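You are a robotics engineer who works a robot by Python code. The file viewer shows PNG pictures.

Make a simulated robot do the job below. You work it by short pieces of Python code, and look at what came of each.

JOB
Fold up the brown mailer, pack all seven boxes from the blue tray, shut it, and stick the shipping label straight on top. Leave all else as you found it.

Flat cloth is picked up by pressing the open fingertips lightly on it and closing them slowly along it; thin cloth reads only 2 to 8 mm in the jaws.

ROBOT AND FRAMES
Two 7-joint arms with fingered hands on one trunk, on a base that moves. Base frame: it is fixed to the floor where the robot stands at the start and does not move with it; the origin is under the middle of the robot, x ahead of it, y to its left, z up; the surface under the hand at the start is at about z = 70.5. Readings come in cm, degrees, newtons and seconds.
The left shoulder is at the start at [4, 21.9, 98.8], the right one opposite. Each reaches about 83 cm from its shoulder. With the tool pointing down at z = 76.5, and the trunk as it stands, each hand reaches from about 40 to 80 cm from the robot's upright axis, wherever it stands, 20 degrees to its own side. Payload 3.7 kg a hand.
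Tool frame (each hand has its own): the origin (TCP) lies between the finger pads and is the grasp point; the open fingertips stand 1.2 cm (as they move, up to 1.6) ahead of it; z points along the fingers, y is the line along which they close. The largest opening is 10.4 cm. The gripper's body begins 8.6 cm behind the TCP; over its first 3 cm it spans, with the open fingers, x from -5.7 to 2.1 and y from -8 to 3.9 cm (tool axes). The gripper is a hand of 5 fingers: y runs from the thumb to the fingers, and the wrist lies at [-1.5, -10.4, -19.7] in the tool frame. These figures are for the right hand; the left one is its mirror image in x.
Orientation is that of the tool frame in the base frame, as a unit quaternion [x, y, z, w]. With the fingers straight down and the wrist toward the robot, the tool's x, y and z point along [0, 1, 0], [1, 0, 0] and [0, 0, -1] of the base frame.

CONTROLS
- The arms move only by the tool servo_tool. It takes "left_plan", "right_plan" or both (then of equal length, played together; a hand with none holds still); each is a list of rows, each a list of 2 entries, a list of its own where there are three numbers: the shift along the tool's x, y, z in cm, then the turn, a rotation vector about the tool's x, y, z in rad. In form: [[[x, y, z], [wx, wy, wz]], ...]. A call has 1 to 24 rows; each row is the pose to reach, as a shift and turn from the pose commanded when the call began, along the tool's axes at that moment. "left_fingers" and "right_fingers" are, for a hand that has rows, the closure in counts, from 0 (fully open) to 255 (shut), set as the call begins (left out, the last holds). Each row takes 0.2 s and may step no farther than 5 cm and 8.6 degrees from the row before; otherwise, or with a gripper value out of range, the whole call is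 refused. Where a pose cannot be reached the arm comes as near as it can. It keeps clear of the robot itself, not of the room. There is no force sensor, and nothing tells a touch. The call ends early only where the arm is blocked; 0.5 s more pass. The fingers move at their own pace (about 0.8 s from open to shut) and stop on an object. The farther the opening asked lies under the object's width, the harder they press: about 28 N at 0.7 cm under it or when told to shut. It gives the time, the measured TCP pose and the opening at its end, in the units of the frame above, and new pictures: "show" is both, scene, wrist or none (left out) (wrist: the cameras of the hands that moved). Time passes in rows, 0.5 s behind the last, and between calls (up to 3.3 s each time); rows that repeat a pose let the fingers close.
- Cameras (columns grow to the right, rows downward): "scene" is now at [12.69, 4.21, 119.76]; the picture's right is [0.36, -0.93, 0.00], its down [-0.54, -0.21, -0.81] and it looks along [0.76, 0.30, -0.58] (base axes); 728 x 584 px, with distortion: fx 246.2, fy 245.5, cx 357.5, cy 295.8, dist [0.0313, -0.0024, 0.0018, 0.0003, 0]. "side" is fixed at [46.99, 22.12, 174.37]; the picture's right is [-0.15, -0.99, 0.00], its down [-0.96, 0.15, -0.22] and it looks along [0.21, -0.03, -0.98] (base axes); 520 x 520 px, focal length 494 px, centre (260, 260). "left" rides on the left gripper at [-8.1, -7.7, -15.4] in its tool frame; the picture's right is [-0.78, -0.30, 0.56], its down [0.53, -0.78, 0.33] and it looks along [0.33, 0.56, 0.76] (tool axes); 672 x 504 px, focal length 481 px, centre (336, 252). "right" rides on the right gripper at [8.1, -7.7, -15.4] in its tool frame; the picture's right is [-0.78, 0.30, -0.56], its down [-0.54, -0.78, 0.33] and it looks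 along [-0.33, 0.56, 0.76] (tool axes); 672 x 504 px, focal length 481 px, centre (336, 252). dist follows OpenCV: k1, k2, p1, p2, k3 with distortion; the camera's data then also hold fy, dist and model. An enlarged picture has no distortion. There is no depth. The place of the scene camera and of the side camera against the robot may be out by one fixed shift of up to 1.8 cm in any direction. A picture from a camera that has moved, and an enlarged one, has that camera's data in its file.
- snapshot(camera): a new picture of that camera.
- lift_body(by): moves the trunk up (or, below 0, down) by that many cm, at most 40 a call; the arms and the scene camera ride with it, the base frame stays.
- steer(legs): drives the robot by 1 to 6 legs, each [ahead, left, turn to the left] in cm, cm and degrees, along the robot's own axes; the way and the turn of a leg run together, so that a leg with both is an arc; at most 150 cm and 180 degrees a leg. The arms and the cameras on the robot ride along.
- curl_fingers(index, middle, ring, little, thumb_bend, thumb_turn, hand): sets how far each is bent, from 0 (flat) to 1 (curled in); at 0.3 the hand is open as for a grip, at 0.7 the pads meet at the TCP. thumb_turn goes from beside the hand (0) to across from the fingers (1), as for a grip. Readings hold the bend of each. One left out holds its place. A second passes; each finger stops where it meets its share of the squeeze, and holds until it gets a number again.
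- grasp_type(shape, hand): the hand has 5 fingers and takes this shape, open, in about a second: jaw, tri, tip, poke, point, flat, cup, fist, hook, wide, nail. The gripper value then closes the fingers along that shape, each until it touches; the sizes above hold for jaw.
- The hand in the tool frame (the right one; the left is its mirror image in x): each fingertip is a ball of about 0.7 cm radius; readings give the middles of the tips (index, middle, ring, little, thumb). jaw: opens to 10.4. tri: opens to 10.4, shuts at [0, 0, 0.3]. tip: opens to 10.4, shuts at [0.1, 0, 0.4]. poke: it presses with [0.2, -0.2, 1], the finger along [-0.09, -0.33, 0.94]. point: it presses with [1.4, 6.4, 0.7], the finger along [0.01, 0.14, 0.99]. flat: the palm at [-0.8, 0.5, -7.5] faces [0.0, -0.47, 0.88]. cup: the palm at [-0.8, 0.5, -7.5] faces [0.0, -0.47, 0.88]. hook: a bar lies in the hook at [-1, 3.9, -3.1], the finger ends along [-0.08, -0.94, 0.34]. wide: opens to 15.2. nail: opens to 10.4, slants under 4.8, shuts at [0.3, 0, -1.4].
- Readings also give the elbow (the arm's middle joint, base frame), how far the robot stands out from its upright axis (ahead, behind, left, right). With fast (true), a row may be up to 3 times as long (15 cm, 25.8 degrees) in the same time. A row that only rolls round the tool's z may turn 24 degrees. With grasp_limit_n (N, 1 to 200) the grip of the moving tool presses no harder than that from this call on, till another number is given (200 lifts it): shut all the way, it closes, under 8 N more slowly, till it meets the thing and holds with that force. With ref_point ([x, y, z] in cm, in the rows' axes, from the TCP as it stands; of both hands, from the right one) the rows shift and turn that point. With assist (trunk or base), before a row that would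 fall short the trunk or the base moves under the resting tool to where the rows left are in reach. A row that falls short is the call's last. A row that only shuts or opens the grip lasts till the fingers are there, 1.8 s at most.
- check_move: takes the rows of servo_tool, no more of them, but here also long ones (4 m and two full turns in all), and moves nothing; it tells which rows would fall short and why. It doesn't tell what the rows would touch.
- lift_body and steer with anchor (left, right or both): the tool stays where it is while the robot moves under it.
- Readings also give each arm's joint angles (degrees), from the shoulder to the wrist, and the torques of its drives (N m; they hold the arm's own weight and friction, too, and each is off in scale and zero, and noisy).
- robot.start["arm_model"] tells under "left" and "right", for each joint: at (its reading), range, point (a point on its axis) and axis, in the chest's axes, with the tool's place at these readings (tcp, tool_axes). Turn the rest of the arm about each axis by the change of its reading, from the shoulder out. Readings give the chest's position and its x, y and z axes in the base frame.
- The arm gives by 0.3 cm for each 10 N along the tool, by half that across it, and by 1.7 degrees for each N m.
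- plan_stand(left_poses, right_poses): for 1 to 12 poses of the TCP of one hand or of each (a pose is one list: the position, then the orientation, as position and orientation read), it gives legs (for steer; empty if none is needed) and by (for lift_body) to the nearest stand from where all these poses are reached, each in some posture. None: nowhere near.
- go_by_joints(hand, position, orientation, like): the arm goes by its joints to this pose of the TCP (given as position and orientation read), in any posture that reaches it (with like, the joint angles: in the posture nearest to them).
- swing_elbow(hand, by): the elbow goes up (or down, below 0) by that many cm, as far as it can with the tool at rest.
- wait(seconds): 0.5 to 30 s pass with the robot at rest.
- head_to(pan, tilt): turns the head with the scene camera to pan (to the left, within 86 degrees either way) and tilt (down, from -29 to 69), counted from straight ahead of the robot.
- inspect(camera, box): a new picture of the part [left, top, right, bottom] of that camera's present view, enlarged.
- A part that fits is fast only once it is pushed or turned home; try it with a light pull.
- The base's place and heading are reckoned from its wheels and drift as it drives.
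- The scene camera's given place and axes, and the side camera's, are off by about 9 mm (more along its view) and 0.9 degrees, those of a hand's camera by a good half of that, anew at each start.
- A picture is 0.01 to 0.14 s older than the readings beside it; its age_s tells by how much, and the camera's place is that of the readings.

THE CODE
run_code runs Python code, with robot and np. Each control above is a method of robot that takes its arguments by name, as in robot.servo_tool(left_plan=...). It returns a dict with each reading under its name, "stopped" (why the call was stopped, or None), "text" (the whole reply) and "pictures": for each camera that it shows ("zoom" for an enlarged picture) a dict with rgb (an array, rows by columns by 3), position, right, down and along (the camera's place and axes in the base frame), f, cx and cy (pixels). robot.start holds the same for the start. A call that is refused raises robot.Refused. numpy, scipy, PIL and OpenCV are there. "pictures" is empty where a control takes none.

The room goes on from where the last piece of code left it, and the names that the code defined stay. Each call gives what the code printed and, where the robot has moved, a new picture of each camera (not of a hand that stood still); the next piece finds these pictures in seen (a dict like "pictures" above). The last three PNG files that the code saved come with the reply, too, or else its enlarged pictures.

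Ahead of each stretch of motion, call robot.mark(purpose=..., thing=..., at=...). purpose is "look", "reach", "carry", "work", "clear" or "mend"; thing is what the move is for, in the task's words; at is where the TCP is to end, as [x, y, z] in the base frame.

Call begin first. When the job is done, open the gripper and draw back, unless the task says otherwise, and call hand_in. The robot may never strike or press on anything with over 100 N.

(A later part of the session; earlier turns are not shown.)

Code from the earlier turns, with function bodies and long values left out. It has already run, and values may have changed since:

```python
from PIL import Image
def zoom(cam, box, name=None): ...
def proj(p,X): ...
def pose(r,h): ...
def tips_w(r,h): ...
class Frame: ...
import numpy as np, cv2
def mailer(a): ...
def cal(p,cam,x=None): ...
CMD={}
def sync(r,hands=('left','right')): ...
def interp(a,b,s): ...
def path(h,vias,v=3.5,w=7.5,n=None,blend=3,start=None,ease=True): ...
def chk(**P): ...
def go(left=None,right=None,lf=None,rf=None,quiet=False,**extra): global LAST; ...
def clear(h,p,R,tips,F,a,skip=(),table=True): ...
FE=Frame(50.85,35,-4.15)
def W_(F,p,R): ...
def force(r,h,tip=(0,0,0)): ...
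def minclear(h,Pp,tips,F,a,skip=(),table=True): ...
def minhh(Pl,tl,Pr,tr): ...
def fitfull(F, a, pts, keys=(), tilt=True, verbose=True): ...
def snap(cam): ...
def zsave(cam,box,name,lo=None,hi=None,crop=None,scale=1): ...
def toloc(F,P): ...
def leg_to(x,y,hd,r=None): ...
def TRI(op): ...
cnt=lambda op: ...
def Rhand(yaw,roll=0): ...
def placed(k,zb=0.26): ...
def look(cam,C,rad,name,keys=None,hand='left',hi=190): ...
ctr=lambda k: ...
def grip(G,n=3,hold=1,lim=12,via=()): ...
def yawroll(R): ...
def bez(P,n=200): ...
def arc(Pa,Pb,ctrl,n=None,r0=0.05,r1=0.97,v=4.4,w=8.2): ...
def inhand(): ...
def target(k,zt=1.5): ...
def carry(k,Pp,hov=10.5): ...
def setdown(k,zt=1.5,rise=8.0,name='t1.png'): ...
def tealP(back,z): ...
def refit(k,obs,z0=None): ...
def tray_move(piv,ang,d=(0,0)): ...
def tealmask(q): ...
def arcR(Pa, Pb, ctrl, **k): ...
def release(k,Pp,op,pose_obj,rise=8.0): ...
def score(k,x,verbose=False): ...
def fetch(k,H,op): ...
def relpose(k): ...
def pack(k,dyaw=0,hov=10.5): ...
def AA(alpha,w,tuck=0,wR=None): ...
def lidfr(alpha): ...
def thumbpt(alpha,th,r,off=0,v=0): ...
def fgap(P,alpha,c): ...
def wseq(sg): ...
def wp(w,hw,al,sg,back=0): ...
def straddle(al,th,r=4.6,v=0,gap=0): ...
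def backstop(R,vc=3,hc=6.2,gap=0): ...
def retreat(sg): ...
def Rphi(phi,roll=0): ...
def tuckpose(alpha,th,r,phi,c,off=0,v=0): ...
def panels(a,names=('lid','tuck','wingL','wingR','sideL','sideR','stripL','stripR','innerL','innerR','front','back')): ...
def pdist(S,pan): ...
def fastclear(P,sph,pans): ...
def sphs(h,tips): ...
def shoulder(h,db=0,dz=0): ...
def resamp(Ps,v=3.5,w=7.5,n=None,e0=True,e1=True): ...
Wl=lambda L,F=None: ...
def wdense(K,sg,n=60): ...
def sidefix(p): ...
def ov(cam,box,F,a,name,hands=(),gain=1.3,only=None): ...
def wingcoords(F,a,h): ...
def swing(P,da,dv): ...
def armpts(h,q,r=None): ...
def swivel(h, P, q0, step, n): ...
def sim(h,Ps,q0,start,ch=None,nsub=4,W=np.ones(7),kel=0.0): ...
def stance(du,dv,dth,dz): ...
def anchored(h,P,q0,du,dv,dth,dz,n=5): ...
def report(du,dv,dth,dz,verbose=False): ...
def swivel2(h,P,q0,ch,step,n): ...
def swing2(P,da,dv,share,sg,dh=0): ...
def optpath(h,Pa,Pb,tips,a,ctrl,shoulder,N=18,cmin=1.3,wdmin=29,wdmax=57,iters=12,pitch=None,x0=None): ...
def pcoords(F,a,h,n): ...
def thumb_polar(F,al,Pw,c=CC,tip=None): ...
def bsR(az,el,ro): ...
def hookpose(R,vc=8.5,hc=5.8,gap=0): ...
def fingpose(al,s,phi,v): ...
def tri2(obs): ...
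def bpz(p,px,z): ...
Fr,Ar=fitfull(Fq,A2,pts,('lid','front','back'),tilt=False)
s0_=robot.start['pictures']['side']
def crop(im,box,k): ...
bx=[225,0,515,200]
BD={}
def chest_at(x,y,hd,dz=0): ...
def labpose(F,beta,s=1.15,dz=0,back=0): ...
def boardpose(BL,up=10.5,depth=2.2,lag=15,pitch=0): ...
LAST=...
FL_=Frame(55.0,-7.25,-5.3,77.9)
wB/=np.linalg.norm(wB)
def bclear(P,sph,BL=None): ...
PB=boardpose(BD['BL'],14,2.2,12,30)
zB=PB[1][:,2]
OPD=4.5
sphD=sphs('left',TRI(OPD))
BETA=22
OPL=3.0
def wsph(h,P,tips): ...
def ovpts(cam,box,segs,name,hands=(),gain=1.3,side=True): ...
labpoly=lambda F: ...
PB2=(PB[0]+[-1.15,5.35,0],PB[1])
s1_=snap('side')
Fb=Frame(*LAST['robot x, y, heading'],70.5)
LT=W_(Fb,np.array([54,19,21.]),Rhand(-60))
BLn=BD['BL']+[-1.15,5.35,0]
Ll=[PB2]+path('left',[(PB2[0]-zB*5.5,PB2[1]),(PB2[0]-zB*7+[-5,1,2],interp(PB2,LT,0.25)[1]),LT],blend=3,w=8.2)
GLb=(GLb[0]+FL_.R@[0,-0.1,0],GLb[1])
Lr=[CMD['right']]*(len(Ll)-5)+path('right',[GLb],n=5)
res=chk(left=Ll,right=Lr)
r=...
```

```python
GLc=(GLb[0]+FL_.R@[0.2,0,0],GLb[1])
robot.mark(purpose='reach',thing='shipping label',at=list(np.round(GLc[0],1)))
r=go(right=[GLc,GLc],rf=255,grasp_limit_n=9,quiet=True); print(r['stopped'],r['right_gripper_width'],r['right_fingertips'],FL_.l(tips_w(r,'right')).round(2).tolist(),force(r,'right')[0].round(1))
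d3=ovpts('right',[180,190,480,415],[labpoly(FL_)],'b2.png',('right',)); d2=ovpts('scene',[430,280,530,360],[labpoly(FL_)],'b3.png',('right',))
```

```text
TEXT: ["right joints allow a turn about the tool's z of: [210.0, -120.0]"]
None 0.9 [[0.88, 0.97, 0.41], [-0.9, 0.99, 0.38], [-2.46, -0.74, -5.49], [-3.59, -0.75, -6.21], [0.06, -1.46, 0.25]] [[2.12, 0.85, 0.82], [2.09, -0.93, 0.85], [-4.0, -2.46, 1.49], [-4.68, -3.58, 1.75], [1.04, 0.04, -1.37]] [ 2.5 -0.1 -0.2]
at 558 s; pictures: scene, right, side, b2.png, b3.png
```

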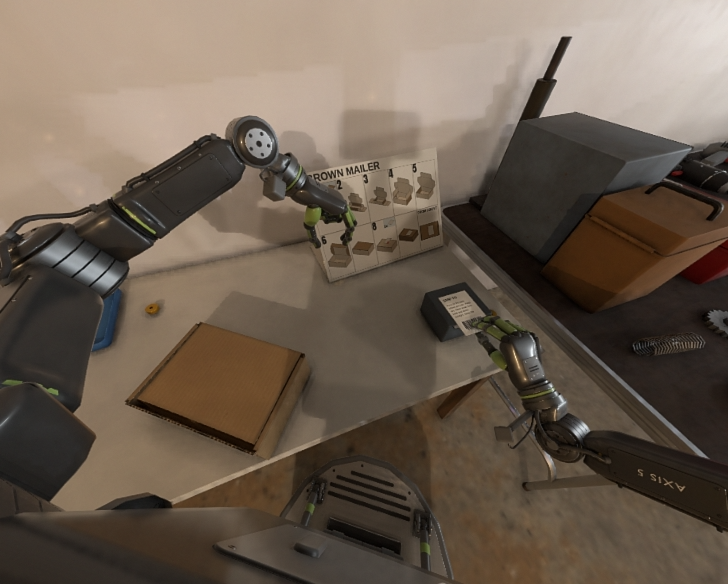

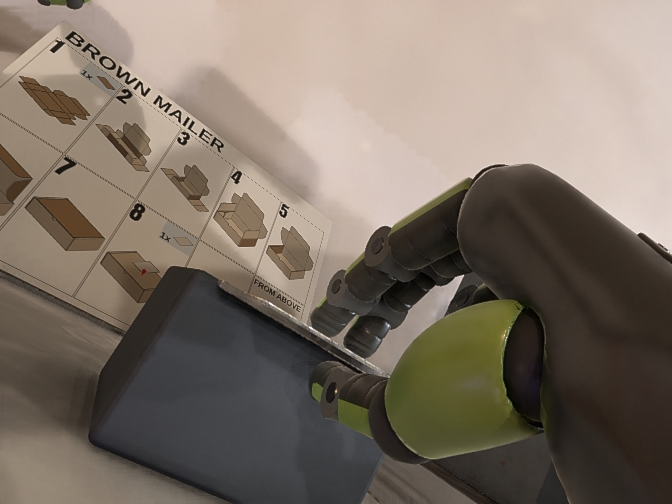

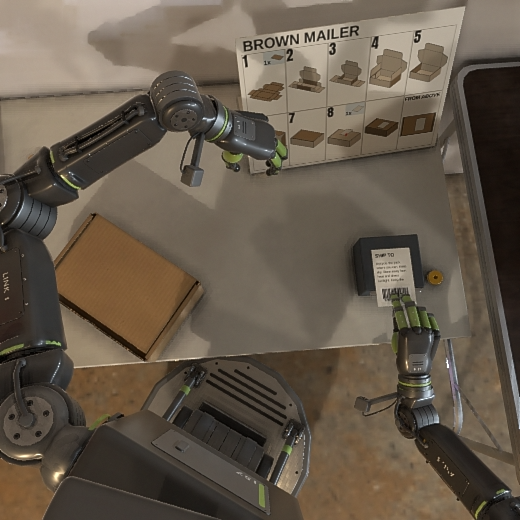

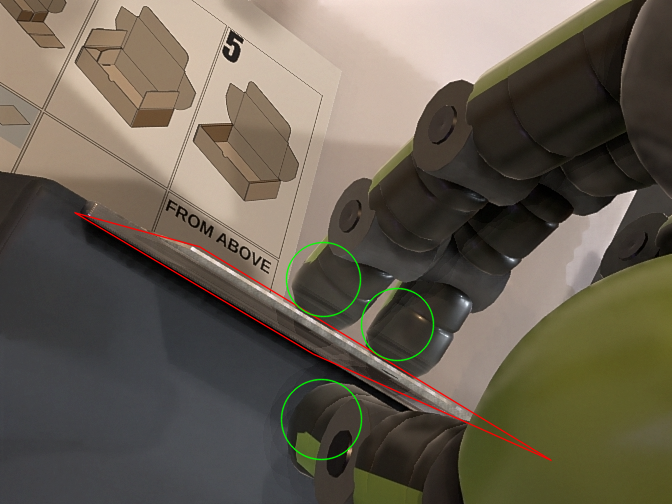

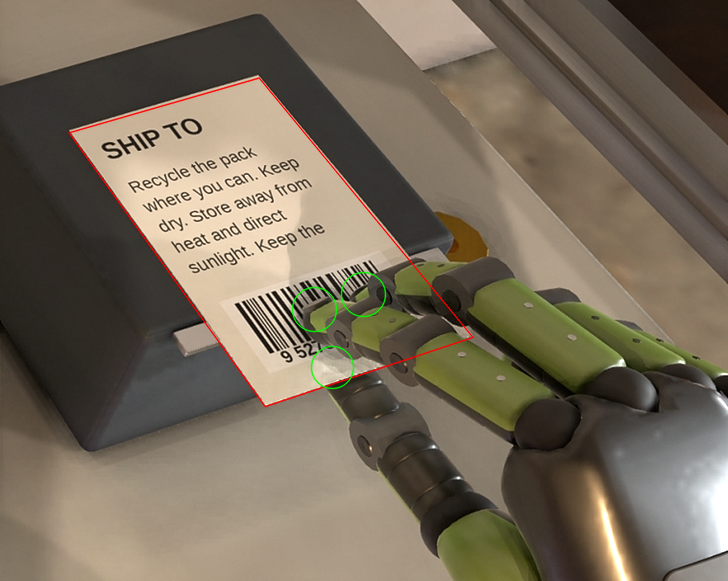

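```python
r=robot.snapshot(camera='right'); print({k_:r[k_] for k_ in r if k_ in('time','right_gripper_width','right_fingertips','right_bend')})
d3=ovpts('right',[260,280,420,400],[],'b2.png',())
```

```text
{}
at 558 s; pictures: b2.png
```

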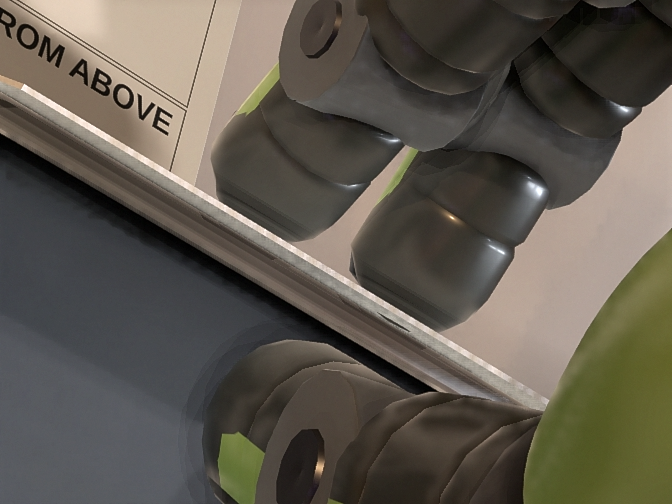

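```python
print((pose(LAST,'right')[0]-GLc[0]).round(2))
GLd=(GLc[0]+FL_.R@[-0.05,0,0.45],GLc[1])
robot.mark(purpose='reach',thing='shipping label',at=list(np.round(GLd[0],1)))
r=go(right=[GLd,GLd],quiet=True); print(r['stopped'],r['right_gripper_width'],r['right_fingertips'],FL_.l(tips_w(r,'right')).round(2).tolist(),force(r,'right')[0].round(1),(pose(r,'right')[0]-GLd[0]).round(2))
d3=ovpts('right',[260,280,420,400],[],'b2.png',()); d2=ovpts('scene',[430,280,530,360],[labpoly(FL_)],'b3.png',('right',))
```

```text
[ 0.05  0.07 -0.03]
TEXT: ["right joints allow a turn about the tool's z of: [210.0, -120.0]"]
None 0.0 [[0.91, 0.59, 0.35], [-0.9, 0.58, 0.4], [-2.49, -0.8, -5.83], [-3.54, -0.83, -6.37], [0.0, -0.7, 0.3]] [[1.91, 0.81, 1.05], [1.95, -1.0, 1.02], [-4.35, -2.56, 2.06], [-4.87, -3.61, 2.24], [1.38, -0.1, -0.13]] [3.8 0.1 0.7] [ 0.09 -0.    0.07]
at 559 s; pictures: scene, right, side, b2.png, b3.png
```

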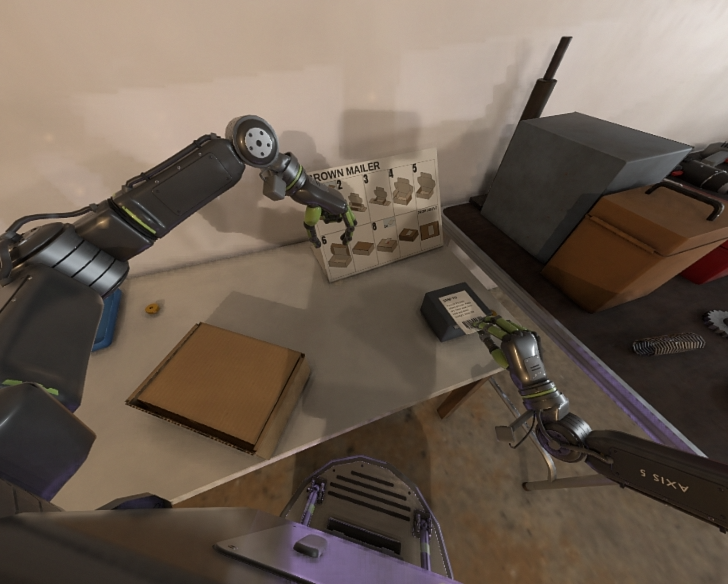

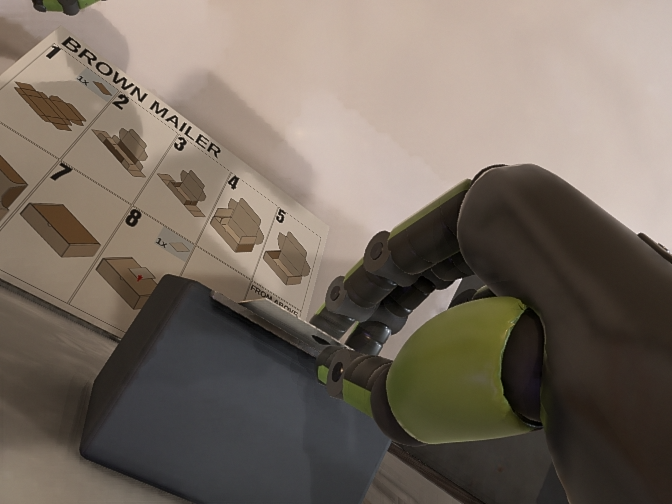

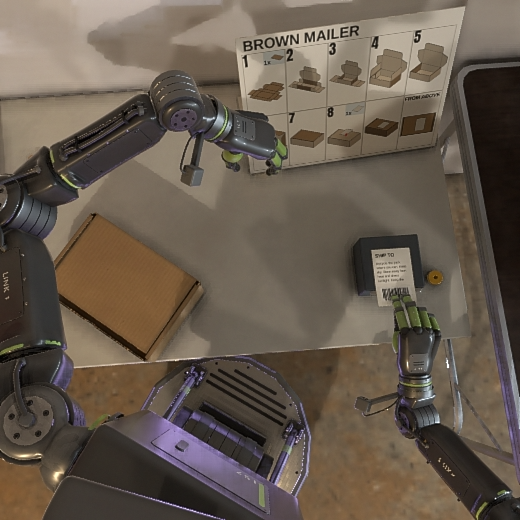

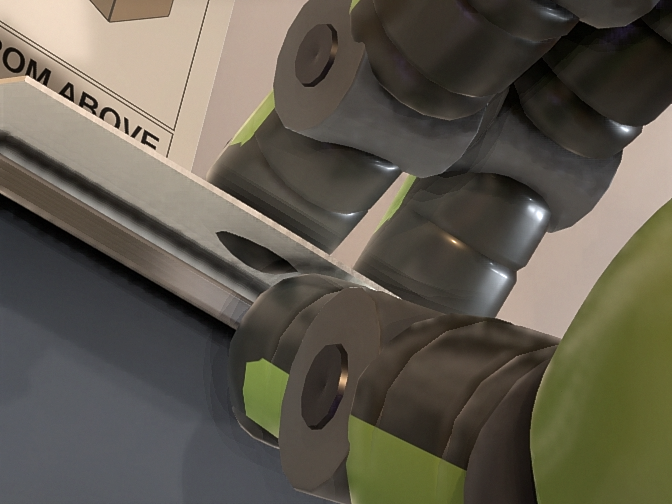

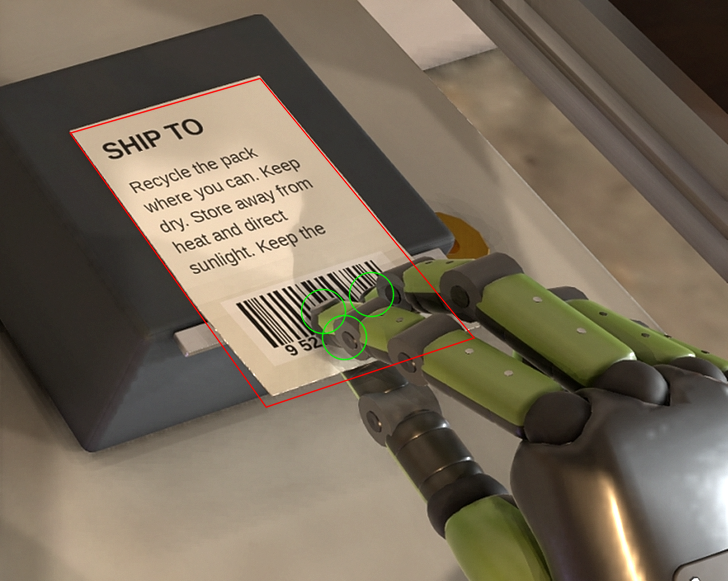

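```python
def lp(f,z,beta): P=labpose(FL_,beta,s=1.55+f,dz=0.45+z); return (P[0]+FL_.R@[0,-0.1,0],P[1])
Lr=[lp(0.08,0.45,23),lp(0.28,1.2,25.5),lp(0.55,2.1,28),lp(0.75,2.8,30)]
robot.mark(purpose='carry',thing='shipping label (peel it off the dispenser)',at=list(np.round(lp(0,9,30)[0],1)))
r=go(right=Lr,quiet=True); print(r['stopped'],r['right_gripper_width'],r['right_fingertips'],force(r,'right')[0].round(1),(pose(r,'right')[0]-Lr[-1][0]).round(2))
d3=ovpts('right',[150,230,450,455],[],'b2.png',()); d2=ovpts('scene',[410,265,530,360],[labpoly(FL_)],'b3.png',('right',)); d1=ovpts('side',[345,225,445,325],[labpoly(FL_)],'b1.png',('right',))
```

```text
TEXT: ["right joints allow a turn about the tool's z of: [180.0, -100.0]"]
None 0.0 [[0.89, 0.48, 0.41], [-0.91, 0.53, 0.3], [-2.53, -0.5, -6.45], [-3.66, -0.58, -7.01], [-0.02, -0.55, 0.21]] [ 1.3  0.6 -0.3] [0.05 0.07 0.12]
at 560 s; pictures: scene, right, side, b2.png, b3.png, b1.png
```

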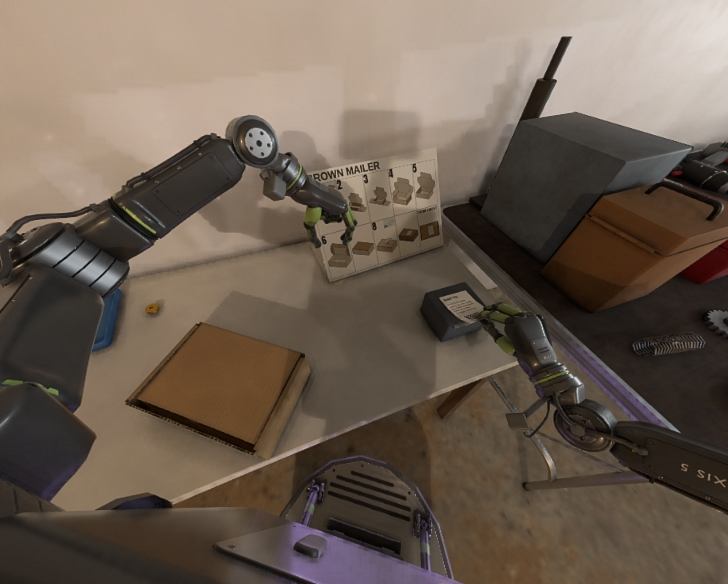

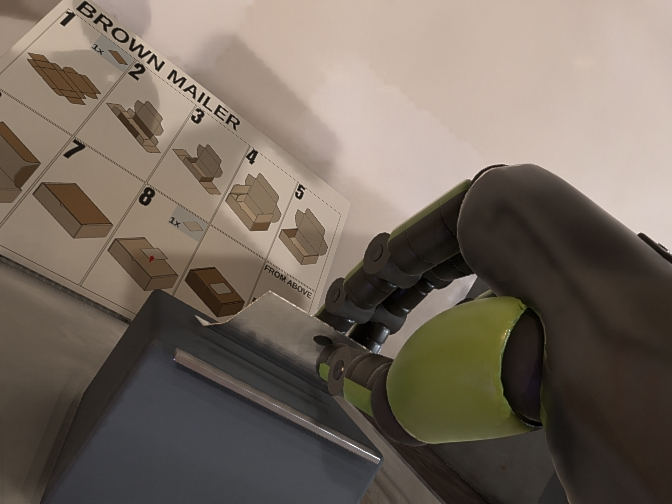

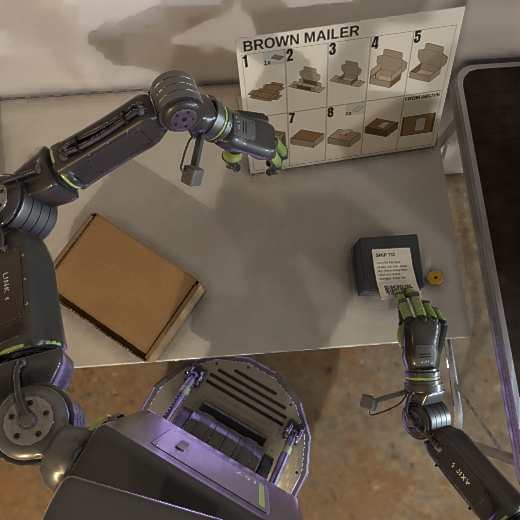

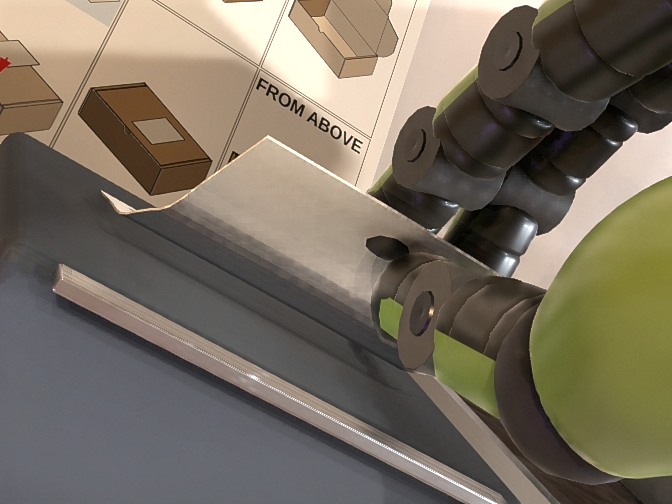

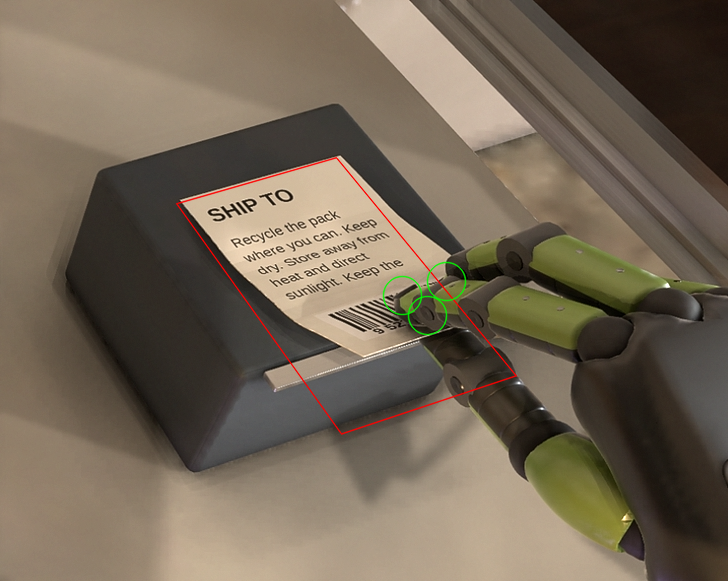

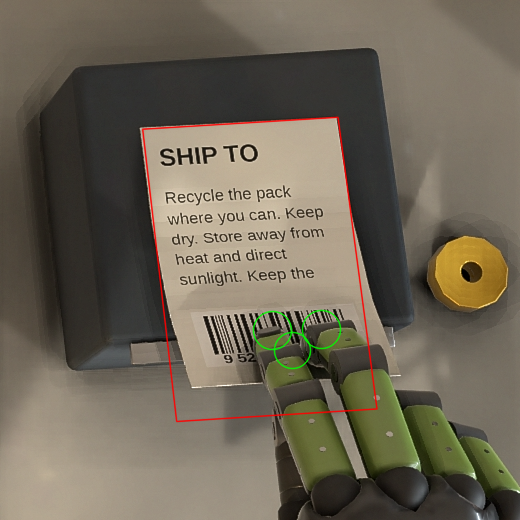

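```python
Lr=[lp(1.0,3.7,30),lp(1.4,5.3,30),lp(1.6,7.3,29),lp(1.0,9.3,27.5),lp(0,10.8,26),lp(-0.6,11.3,25)]
res=chk(right=Lr)
robot.mark(purpose='carry',thing='shipping label (peel it off the dispenser)',at=list(np.round(Lr[-1][0],1)))
r=go(right=Lr,quiet=True); print(r['stopped'],r['right_gripper_width'],r['right_fingertips'],r['right_joint angles'],(pose(r,'right')[0]-Lr[-1][0]).round(2))
d3=zsave('right',[150,230,450,455],'b2.png'); d2=zsave('scene',[410,240,560,360],'b3.png'); d1=sidefix(zsave('side',[345,215,465,335],'b1.png'))
```

```text
every row is in reach
right fingertips at the last pose, as now bent (base frame): [[56.4, -6.5, 90.1], [56.1, -8.3, 90.1], [49.4, -9.3, 92.1], [48.8, -10.4, 92.2], [55.7, -7.3, 89.2]]
TEXT: ["right joints allow a turn about the tool's z of: [150.0, -70.0]"]
None 0.0 [[0.89, 0.48, 0.41], [-0.91, 0.53, 0.3], [-2.51, -0.41, -6.53], [-3.66, -0.58, -7.01], [-0.02, -0.55, 0.21]] [63.9, 71.0, -102.9, 122.0, -82.0, -45.8, 145.9] [-0.09  0.15  0.07]
at 562 s; pictures: scene, right, side, b2.png, b3.png, b1.png
```

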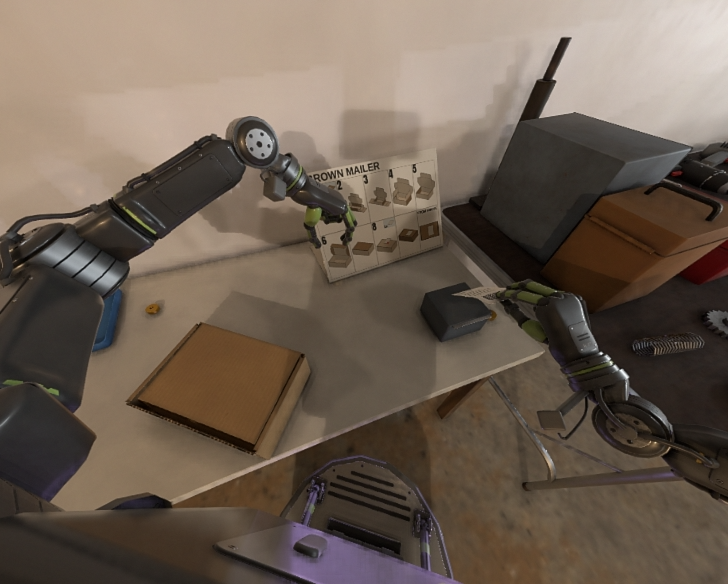

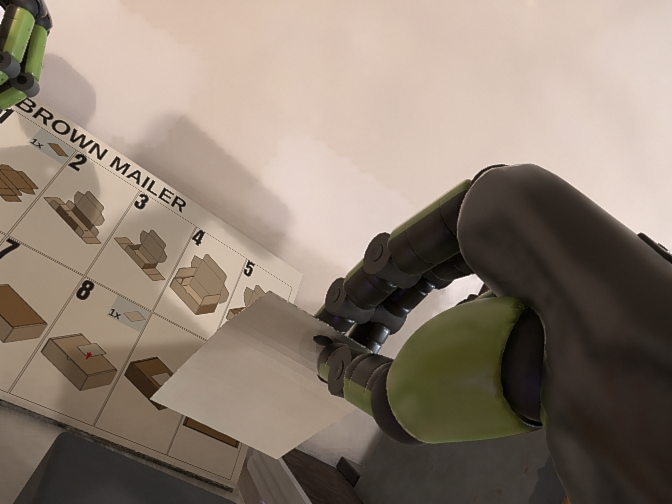

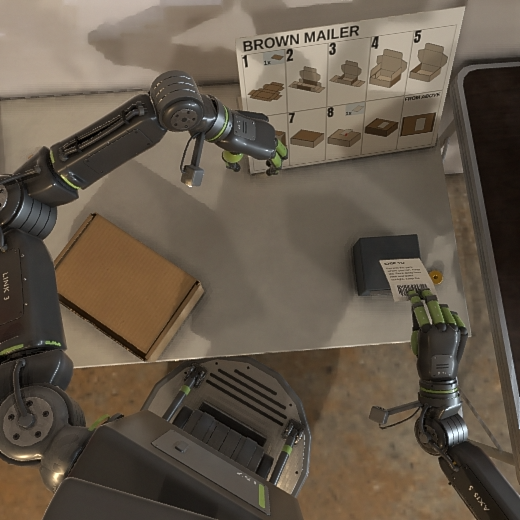

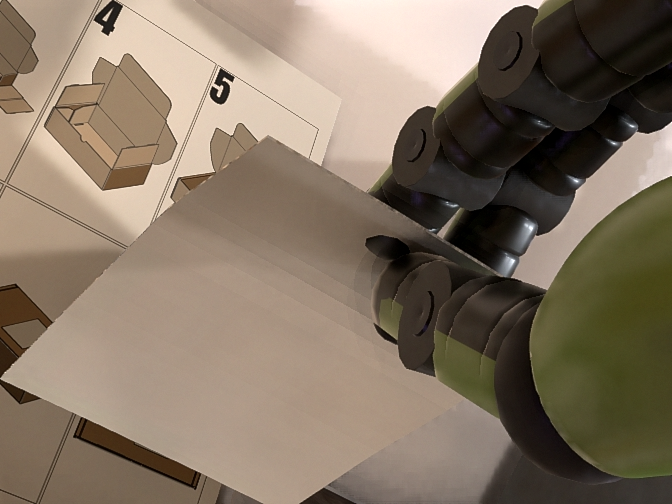

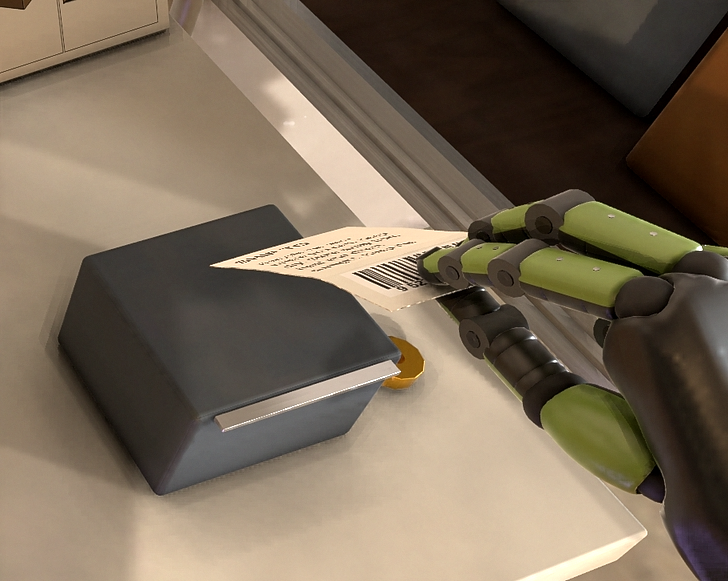

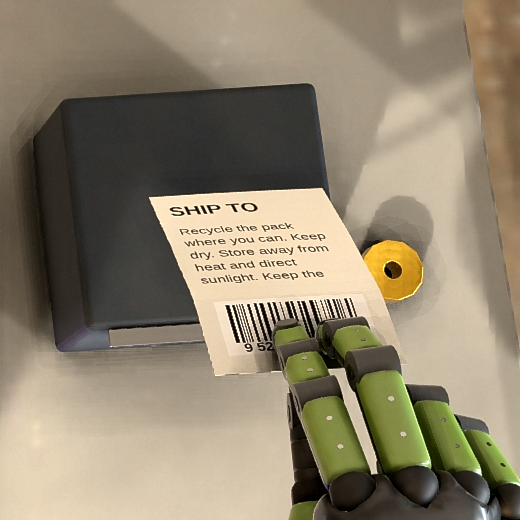

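```python
zr=snap('right'); Pm=pose(LAST,'right'); tl=lambda X:(X-Pm[0])@Pm[1]
obs={'FL':[(d2,(210,266)),(zr,(150,399)),(d1,(149,197))],'FR':[(d2,(347,227)),(zr,(277,459)),(d1,(323,188))],'NL':[(d2,(393,311)),(d3,(268,137)),(d1,(215,376))]}
LH={}
for n,o in obs.items():
    X,e=tri2(o); X2,e2_=tri2(o[:2]); LH[n]=tl(X2); print(n,FL_.l(X).round(2),round(e,2),FL_.l(X2).round(2),round(e2_,2),'tool',tl(X2).round(2))
print(FL_.l(Pm[0]).round(2),np.linalg.norm(LH['FL']-LH['FR']),np.linalg.norm(LH['FL']-LH['NL']))
Fb=Frame(*LAST['robot x, y, heading'],70.5); relR=toloc(Fb,CMD['right']); relL=toloc(Fb,CMD['left']); print(relR[0],relL[0])
for st in [(-55,6,-8),(-55,10,-8),(-54,12,-14),(-52,10,-10)]:
    c=Fr.w([st[0],st[1],0]); CCs=(c[0],c[1],Fr.th+st[2]); chC=chest_at(*CCs); FC=Frame(*CCs,70.5); Flid=Frame(*Fr.w([-5.0,0,0])[:2],Fr.th,78.4)
    out=sim('right',[labpose(Flid,25,dz=10,s=4),labpose(Flid,25,dz=5,s=3),labpose(Flid,38,dz=1.8),labpose(Flid,38,dz=2,back=4),W_(Fr,np.array([0,0,9.]),Rphi(15)),W_(Fr,np.array([-5,0,9.]),Rphi(15))],LAST['right_joint angles'],W_(FC,*relR),chC,nsub=8)
    o2=sim('left',[W_(Fr,np.array([4.5,0,9.]),Rhand(-70))],LAST['left_joint angles'],W_(FC,*relL),chC,nsub=8)
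    print(st,np.round(CCs,1),FE.l(c)[0].round(1),Fr.l(W_(FC,*relR)[0]).round(1),Fr.l(W_(FC,*relL)[0]).round(1)); print(np.array([np.r_[a,b] for a,b in [out[i] for i in (0,1,2,3,5)]+o2]).round(0))
```

```text
FL [8.11 3.93 5.04] 0.13 [8.14 3.88 5.03] 0.1 tool [ 3.86 -3.06  9.78]
FR [ 8.05 -3.7   5.09] 0.08 [ 8.12 -3.73  5.06] 0.08 tool [-3.76 -3.04  9.76]
NL [-0.74  4.04 12.25] 0.19 [-0.58  3.94 12.22] 0.12 tool [ 3.89 -0.24 -1.17]
[ 0.58  0.04 11.95] 7.6173875318428905 11.30261390608999
[ 47.58 -16.77  19.28] [54. 19. 21.]
(-55, 6, -8) [ 30.7  88.2 -50.4] -23.9 [-10.2 -17.2  19.3] [ 1.1 17.3 21. ]
[[ 58.  22. -95. 106. -47. -81.  99.  25.  45.  92.]
 [ 53.  21. -98. 101. -53. -82. 105.  24.  47.  90.]
 [ 53.  23. -96. 107. -40. -81.  98.  24.  46.  90.]
 [ 50.  24. -98. 114. -43. -86.  96.  22.  47.  89.]
 [ 62.  21. -83. 108.  14. -82.  78.  26.  44.  94.]
 [ 70.  19. -70.  64.  82. -58. -24.  75.  82.  98.]]
(-55, 10, -8) [ 33.4  91.1 -50.4] -21.4 [-10.2 -13.2  19.3] [ 1.1 21.3 21. ]
[[ 59.  29. -95. 110. -47. -79. 102.  24.  47.  93.]
 [ 54.  28. -99. 104. -54. -80. 108.  24.  48.  91.]
 [ 54.  30. -97. 110. -40. -78. 101.  23.  48.  91.]
 [ 51.  32. -99. 117. -43. -83.  99.  21.  48.  90.]
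 [ 66.  29. -87. 112.  17. -77.  80.  25.  45.  97.]
 [ 71.  12. -71.  58.  80. -58. -23.  76.  82.  99.]]
(-54, 12, -14) [ 35.5  91.9 -56.4] -19.4 [-11.9 -15.8  19.3] [ 3.  17.4 21. ]
[[  59.   27.  -96.  108.  -48.  -74.  103.   23.   49.   93.]
 [  55.   26.  -99.  103.  -55.  -75.  109.   23.   50.   91.]
 [  55.   28.  -98.  109.  -41.  -73.  102.   22.   50.   91.]
 [  53.   30. -100.  116.  -43.  -78.  100.   20.   50.   91.]
 [  69.   26.  -90.  110.   18.  -73.   79.   25.   47.   98.]
 [  70.   20.  -71.   68.   77.  -57.  -14.   80.   82.   98.]]
(-52, 10, -10) [ 35.7  89.1 -52.4] -19.1 [ -8.1 -14.8  19.3] [ 4.5 19.3 21. ]
[[  57.   29.  -96.  114.  -49.  -81.  100.   25.   46.   92.]
 [  52.   28. -100.  108.  -56.  -81.  105.   24.   47.   90.]
 [  52.   29.  -98.  114.  -42.  -80.   99.   23.   47.   90.]
 [  49.   31. -101.  120.  -46.  -85.   97.   22.   47.   90.]
 [  64.   28.  -86.  116.   14.  -81.   80.   26.   44.   96.]
 [  69.   19.  -72.   72.   76.  -57.  -13.   80.   82.   98.]]
at 562 s; pictures: none, as the robot has not moved
```

```python
c=Fr.w([-55,6,0]); leg=leg_to(c[0],c[1],Fr.th-8); print(leg)
robot.mark(purpose='carry',thing='shipping label onto the mailer lid',at=list(np.round(Fr.w([-3.2,0,9.8]),1)))
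r=robot.steer(legs=[[float(x) for x in np.ravel(leg)]]); LAST=r; sync(r); print(r['stopped'],r['robot x, y, heading'],r['right_gripper_width'],Fr.l(np.array(r['right_position'])).round(1),Fr.l(np.array(r['left_position'])).round(1))
zs=zsave('scene',[325,225,495,360],'b1.png'); zd=zsave('side',[25,190,225,390],'b2.png'); zr=snap('right'); zl=snap('left')
```

```text
[-35.245816842747864, 40.15359376892154, -12.83065441327824]
None [31.1, 88.79, -50.2] 0.0 [-10.1 -16.5  19.2] [ 1.1 18.1 21. ]
at 565 s; pictures: scene, right, left, side, b1.png, b2.png
```

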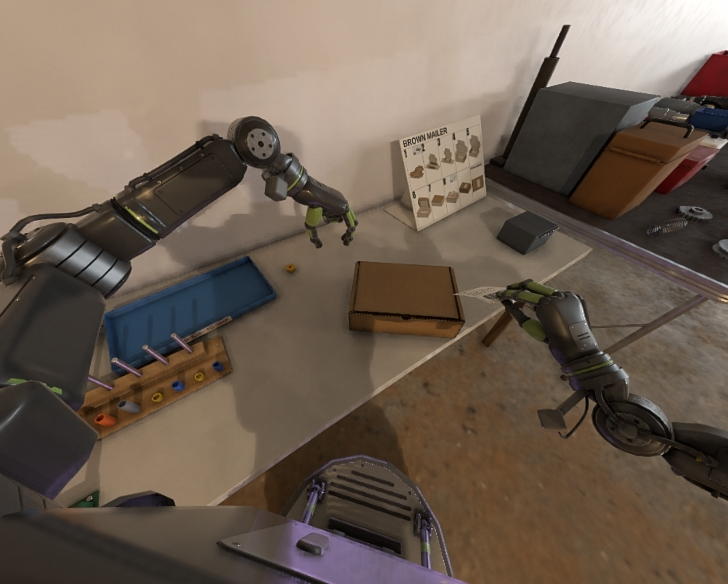

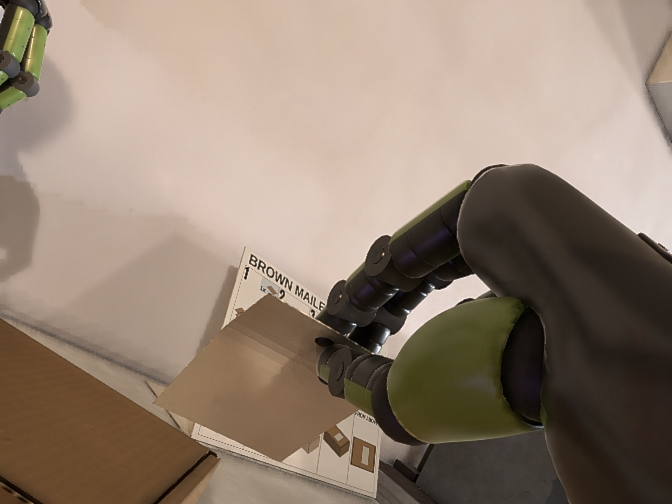

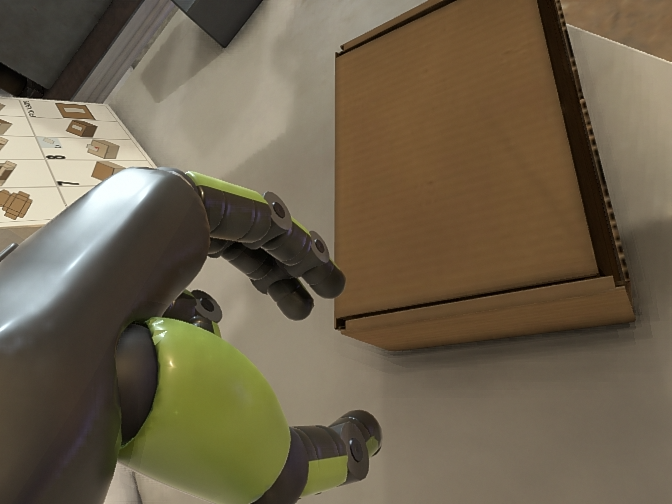

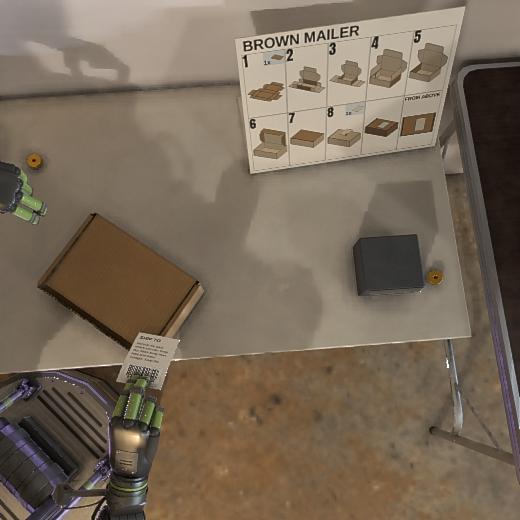

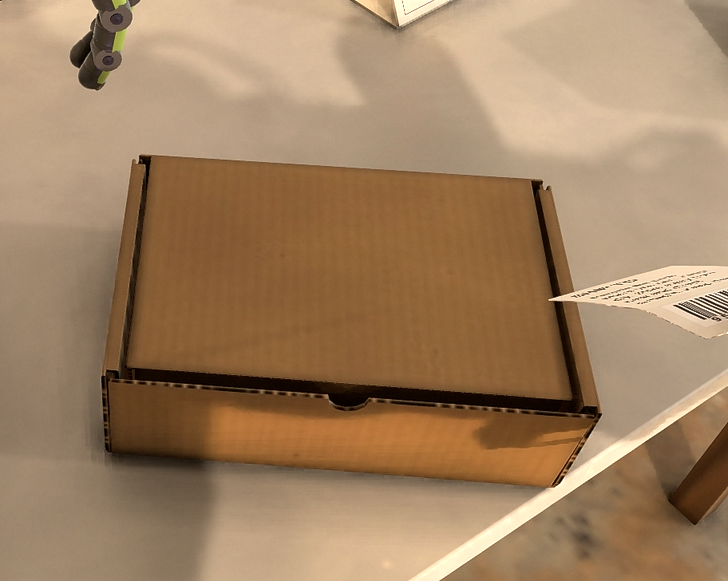

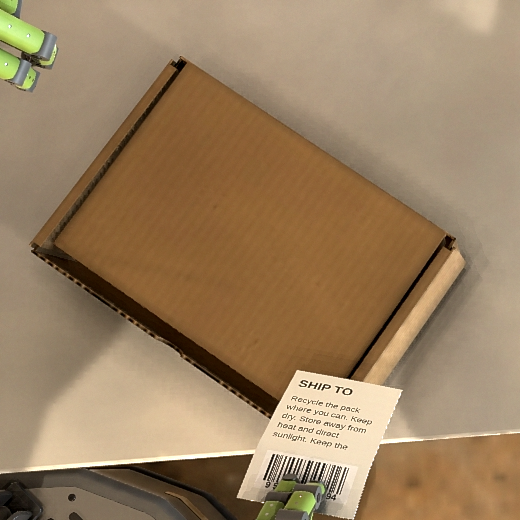

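```python
zd_=sidefix(zd)
cs={'BL':(151,156),'BR':(532,180),'FL':(126,367),'FR':(573,402)}; cl2={'BL':(335,318),'BR':(336,57),'FL':(599,275)}; cd={'BL':(187,62),'BR':(446,235),'FL':(54,244)}
for n in cs:
    s=f'{n} scene@78.4 {Fr.l(bpz(zs,cs[n],78.4)).round(2)}'
    if n in cl2:
        X,e=tri2([(zs,cs[n]),(zl,cl2[n])]); X2,e2_=tri2([(zs,cs[n]),(zd_,cd[n])]); s+=f' scene+left {Fr.l(X).round(2)} {e:.2f} scene+side {Fr.l(X2).round(2)} {e2_:.2f}'
    print(s)
X,e=tri2([(zs,cs['BR']),(zr,(208,452))]); print('BR scene+right',Fr.l(X).round(2),e)
pts=[(zs,'lid',(16.55,12.25),cs['BL']),(zs,'lid',(16.55,-12.25),cs['BR']),(zs,'lid',(33.65,12.25),cs['FL']),(zs,'lid',(33.65,-12.25),cs['FR']),(zl,'lid',(16.55,12.25),cl2['BL']),(zl,'lid',(16.55,-12.25),cl2['BR']),(zl,'lid',(33.65,12.25),cl2['FL']),(zr,'lid',(16.55,-12.25),(208,452)),
(zs,'sideL',(-8.75,13.35),(106,452)),(zs,'sideR',(-8.75,-13.35),(554,488)),(zl,'sideL',(-8.75,13.35),(635,320)),(zl,'sideL',(8.75,13.35),(389,351))]
Fs,As=fitfull(Fr,Ar,pts,('lid',),tilt=False); print(Fr.l(Fs.o),180-As['back']-As['lid'])
M=mailer(As); print([(M['lid']['R']@np.array([a,0,0])+M['lid']['t']).round(2) for a in (16.55,25.1,33.65)])
```

```text
BL scene@78.4 [ 9.45 12.2   7.9 ] scene+left [10.21 12.34  7.07] 0.13 scene+side [ 9.19 12.35  8.28] 0.21
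BR scene@78.4 [  9.59 -12.61   7.9 ] scene+left [ 10.28 -12.88   7.22] 0.04 scene+side [  9.16 -12.35   8.35] 0.09
FL scene@78.4 [-7.97 12.03  7.9 ] scene+left [-7.42 12.25  6.97] 0.18 scene+side [-7.86 12.16  7.88] 0.15
FR scene@78.4 [ -7.96 -12.39   7.9 ]
BR scene+right [  9.49 -12.41   7.79] 0.2431228824830368
{'x': 67.43, 'y': 46.51, 'th': -42.28, 'lid': 97.28} res [0.11 0.37 0.17 0.37 0.44 0.31 0.29 0.36 0.14 0.22 0.25 0.45]
[0.18 0.01 0.  ] -2.2269014563251943
[array([9.34, 0.  , 8.13]), array([0.8, 0. , 7.8]), array([-7.75,  0.  ,  7.46])]
at 565 s; pictures: none, as the robot has not moved
```

```python
Fi=Fs
def hold(u,h,beta,v=-0.05): return W_(Fs,np.array([u,v,7.95+h]),Rphi(90-beta))
HV=hold(-1.05,8.6,25); OPP=3.4
LHv=W_(Fs,np.array([6.0,9.5,17.0]),Rhand(-75))
Lr=path('right',[(HV[0]+Fs.R@[-0.8,-2,1.5],HV[1]),HV],blend=3,v=3.0); Ll=path('left',[LHv],n=len(Lr))
print(len(Lr),minhh(Ll,TRI(OPP),Lr,TRI(0)),[Fs.l(P[0]+P[1]@np.array([0,-3.05,9.77])).round(1).tolist() for P in Lr])
res=chk(left=Ll,right=Lr)
if 'every row' in res['text']:
    robot.mark(purpose='carry',thing='shipping label onto the mailer lid',at=list(np.round(Fs.w([-3.2,0,9.8]),1)))
    r=go(left=Ll,right=Lr,lf=cnt(OPP),quiet=True); print(r['stopped'],r['right_gripper_width'],r['right_joint angles'],r['right_elbow'],(pose(r,'right')[0]-HV[0]).round(2))
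    tgt=lambda F:F.w(np.array([[-4.9,3.81,7.75],[-4.9,-3.81,7.75],[6.5,-3.81,8.15],[6.5,3.81,8.15]])); lidp=lambda F:F.w(np.array([[-7.75,12.25,7.6],[-7.75,-12.25,7.6],[9.34,-12.25,8.25],[9.34,12.25,8.25]]))
    zs=ovpts('scene',[335,235,485,355],[tgt(Fs),lidp(Fs)],'b1.png'); zd_=ovpts('side',[25,190,225,390],[tgt(Fs),lidp(Fs)],'b2.png'); zl=ovpts('left',[0,0,672,504],[tgt(Fs),lidp(Fs)],'b3.png'); zr=snap('right')
```

```text
8 (6.7, 'indexM', 'index', 7) [[-2.6, -12.4, 12.2], [-1.2, -10.7, 12.0], [0.4, -8.8, 11.8], [2.0, -6.8, 11.6], [3.5, -4.9, 11.4], [5.0, -2.9, 11.2], [6.1, -1.1, 10.5], [6.5, -0.1, 9.7]]
every row is in reach
left fingertips at the last pose, as now bent (base frame): [[76.1, 47.2, 87.0], [77.7, 46.4, 87.0], [80.7, 48.8, 92.9], [81.9, 48.3, 93.5], [79.6, 52.1, 87.1]]
right fingertips at the last pose, as now bent (base frame): [[67.5, 47.2, 87.4], [66.3, 46.0, 87.5], [60.4, 49.2, 89.6], [59.2, 48.7, 89.6], [66.5, 47.0, 86.5]]
TEXT: ["left joints allow a turn about the tool's z of: [40.0, -170.0]", "right joints allow a turn about the tool's z of: [110.0, -130.0]"]
None 0.0 [57.3, 22.8, -95.9, 105.0, -48.1, -80.9, 101.2] [24.84, 45.52, 92.02] [-0.1  -0.1   0.15]
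at 567 s; pictures: scene, right, left, side, b1.png, b2.png, b3.png
```

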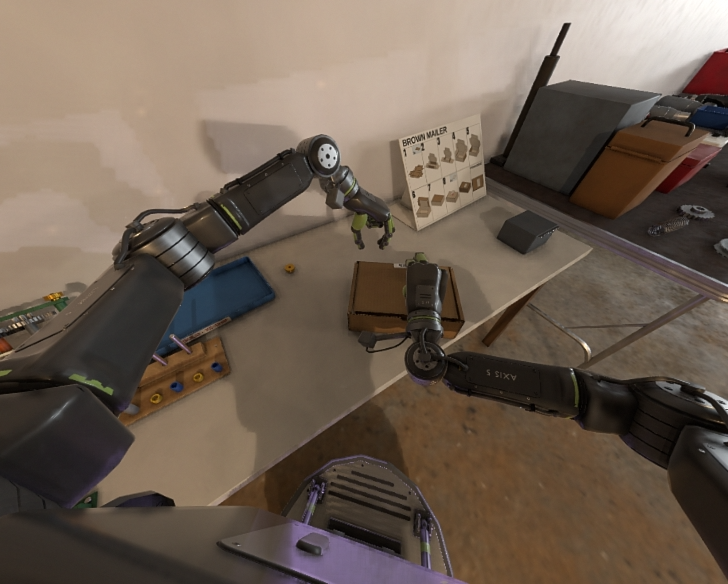

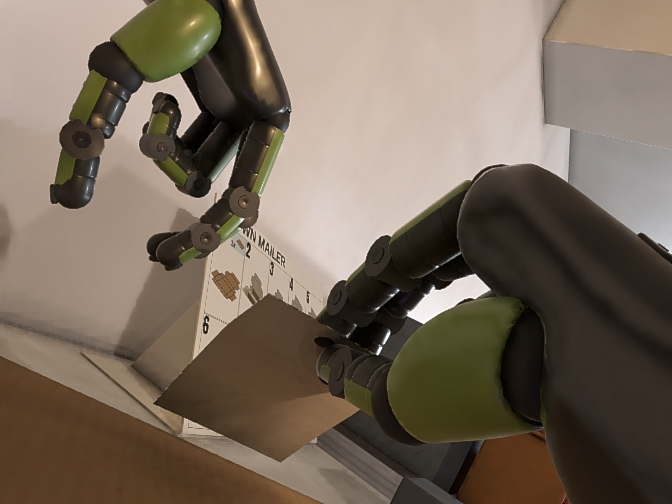

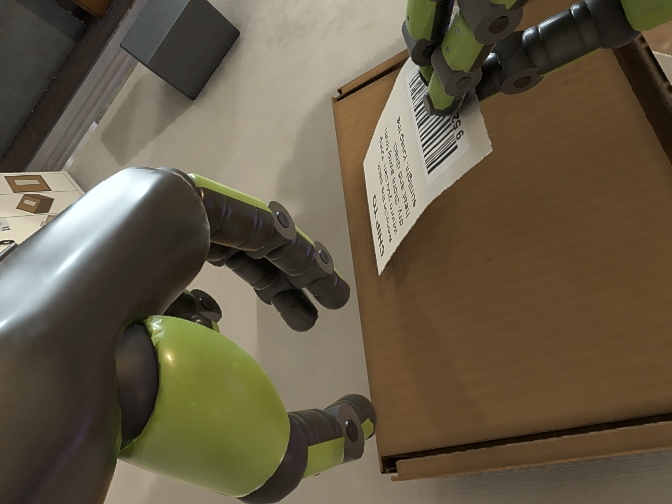

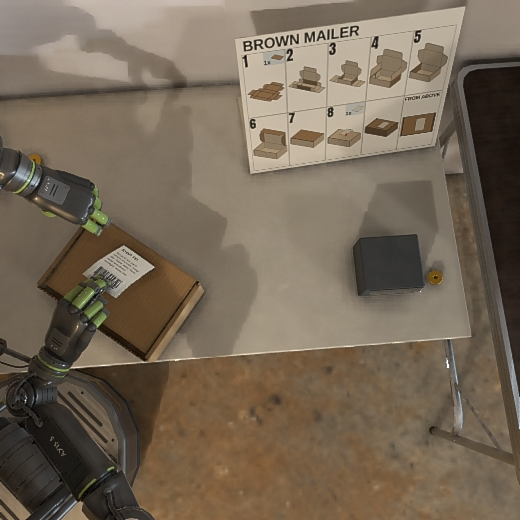

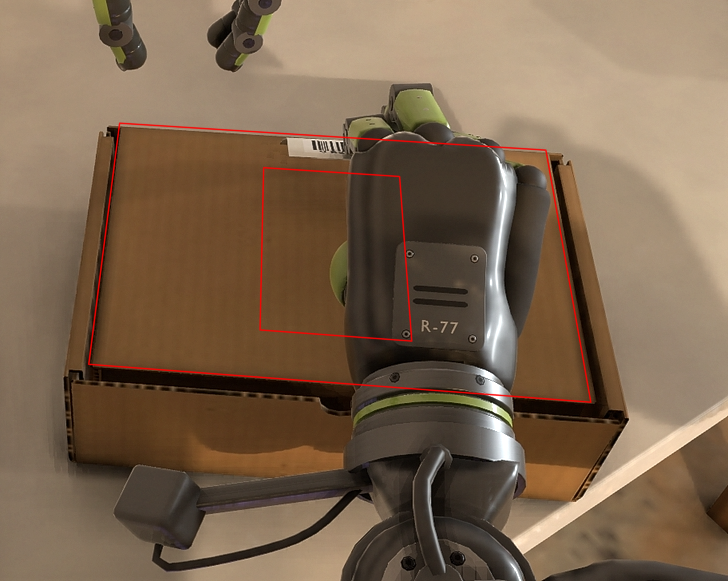

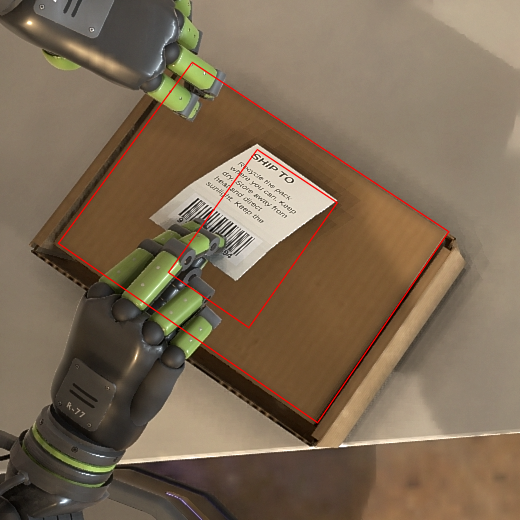

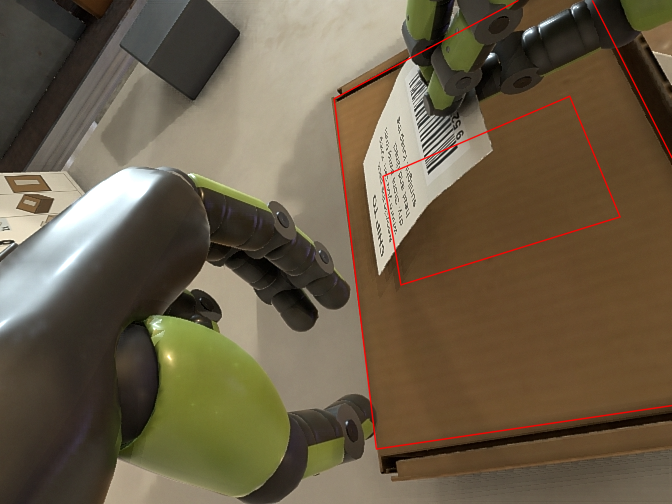

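```python
def edge(P,Q): d=P-Q; return round(float(np.degrees(np.arctan2(-d[0],d[1]))),2)
FLp,e=tri2([(zd_,(256,143)),(zl,(379,275))]); FRp,e2_=tri2([(zd_,(339,200)),(zl,(363,165))]); print(Fs.l(FLp).round(2),round(e,2),Fs.l(FRp).round(2),round(e2_,2))
print('right+left',Fs.l(tri2([(zr,(154,403)),(zl,(379,275))])[0]).round(2),Fs.l(tri2([(zr,(281,461)),(zl,(363,165))])[0]).round(2))
for nm,p,a,b,c_,d_ in (('side',zd_,(256,143),(339,200),(187,62),(446,235)),('left',zl,(379,275),(363,165),(379,456),(332,99))):
    A_,B_=Fs.l(bpz(p,a,80.2)),Fs.l(bpz(p,b,80.2)); C_,D_2=Fs.l(bpz(p,c_,78.65)),Fs.l(bpz(p,d_,78.65))
    print(nm,'label',((A_+B_)/2).round(2),edge(A_,B_),round(np.linalg.norm(A_-B_),2),'lid',((C_+D_2)/2).round(2),edge(C_,D_2),round(np.linalg.norm(C_-D_2),2))
N1,N2=Fs.l(bpz(zd_,(150,219),87.5)),Fs.l(bpz(zd_,(236,280),87.5)); print('near edge',((N1+N2)/2).round(2),edge(N1,N2),np.linalg.norm(N1-N2))
for hh_,u_,b_ in [(4.5,-2.1,29),(3,-2.65,34),(1.9,-3.05,40),(1.75,-3.1,42)]:
    print(hh_,clear('right',*hold(u_,hh_,b_),TRI(-0.2),Fs,As))
print(clear('right',*hold(-3.1,2.3,42),TRI(1.2),Fs,As))
```

```text
[6.84 3.57 9.82] 0.1 [ 6.85 -4.19  9.58] 0.21
right+left [7.16 3.35 9.39] [ 7.1 -4.4  9.5]
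side label [ 6.71 -0.37  9.7 ] -0.83 7.88 lid [9.07 0.17 8.15] -0.28 24.86
left label [ 7.   -0.25  9.7 ] 0.02 7.58 lid [9.41 0.12 8.15] 0.65 25.0
near edge [-2.13 -0.09 17.  ] -1.0 7.541213379295873
4.5 {}
3 {'lid': (1.87, 'thumbP'), 'front': (2.28, 'thumbMC')}
1.9 {'lid': (0.89, 'thumb'), 'front': (1.69, 'thumbMC'), 'tuck': (1.79, 'thumbP')}
1.75 {'lid': (0.75, 'thumb'), 'front': (1.72, 'thumbMC'), 'tuck': (1.75, 'thumbP')}
{'lid': (0.8, 'thumb'), 'tuck': (1.7, 'thumbP'), 'front': (1.87, 'thumbP')}
at 567 s; pictures: none, as the robot has not moved
```

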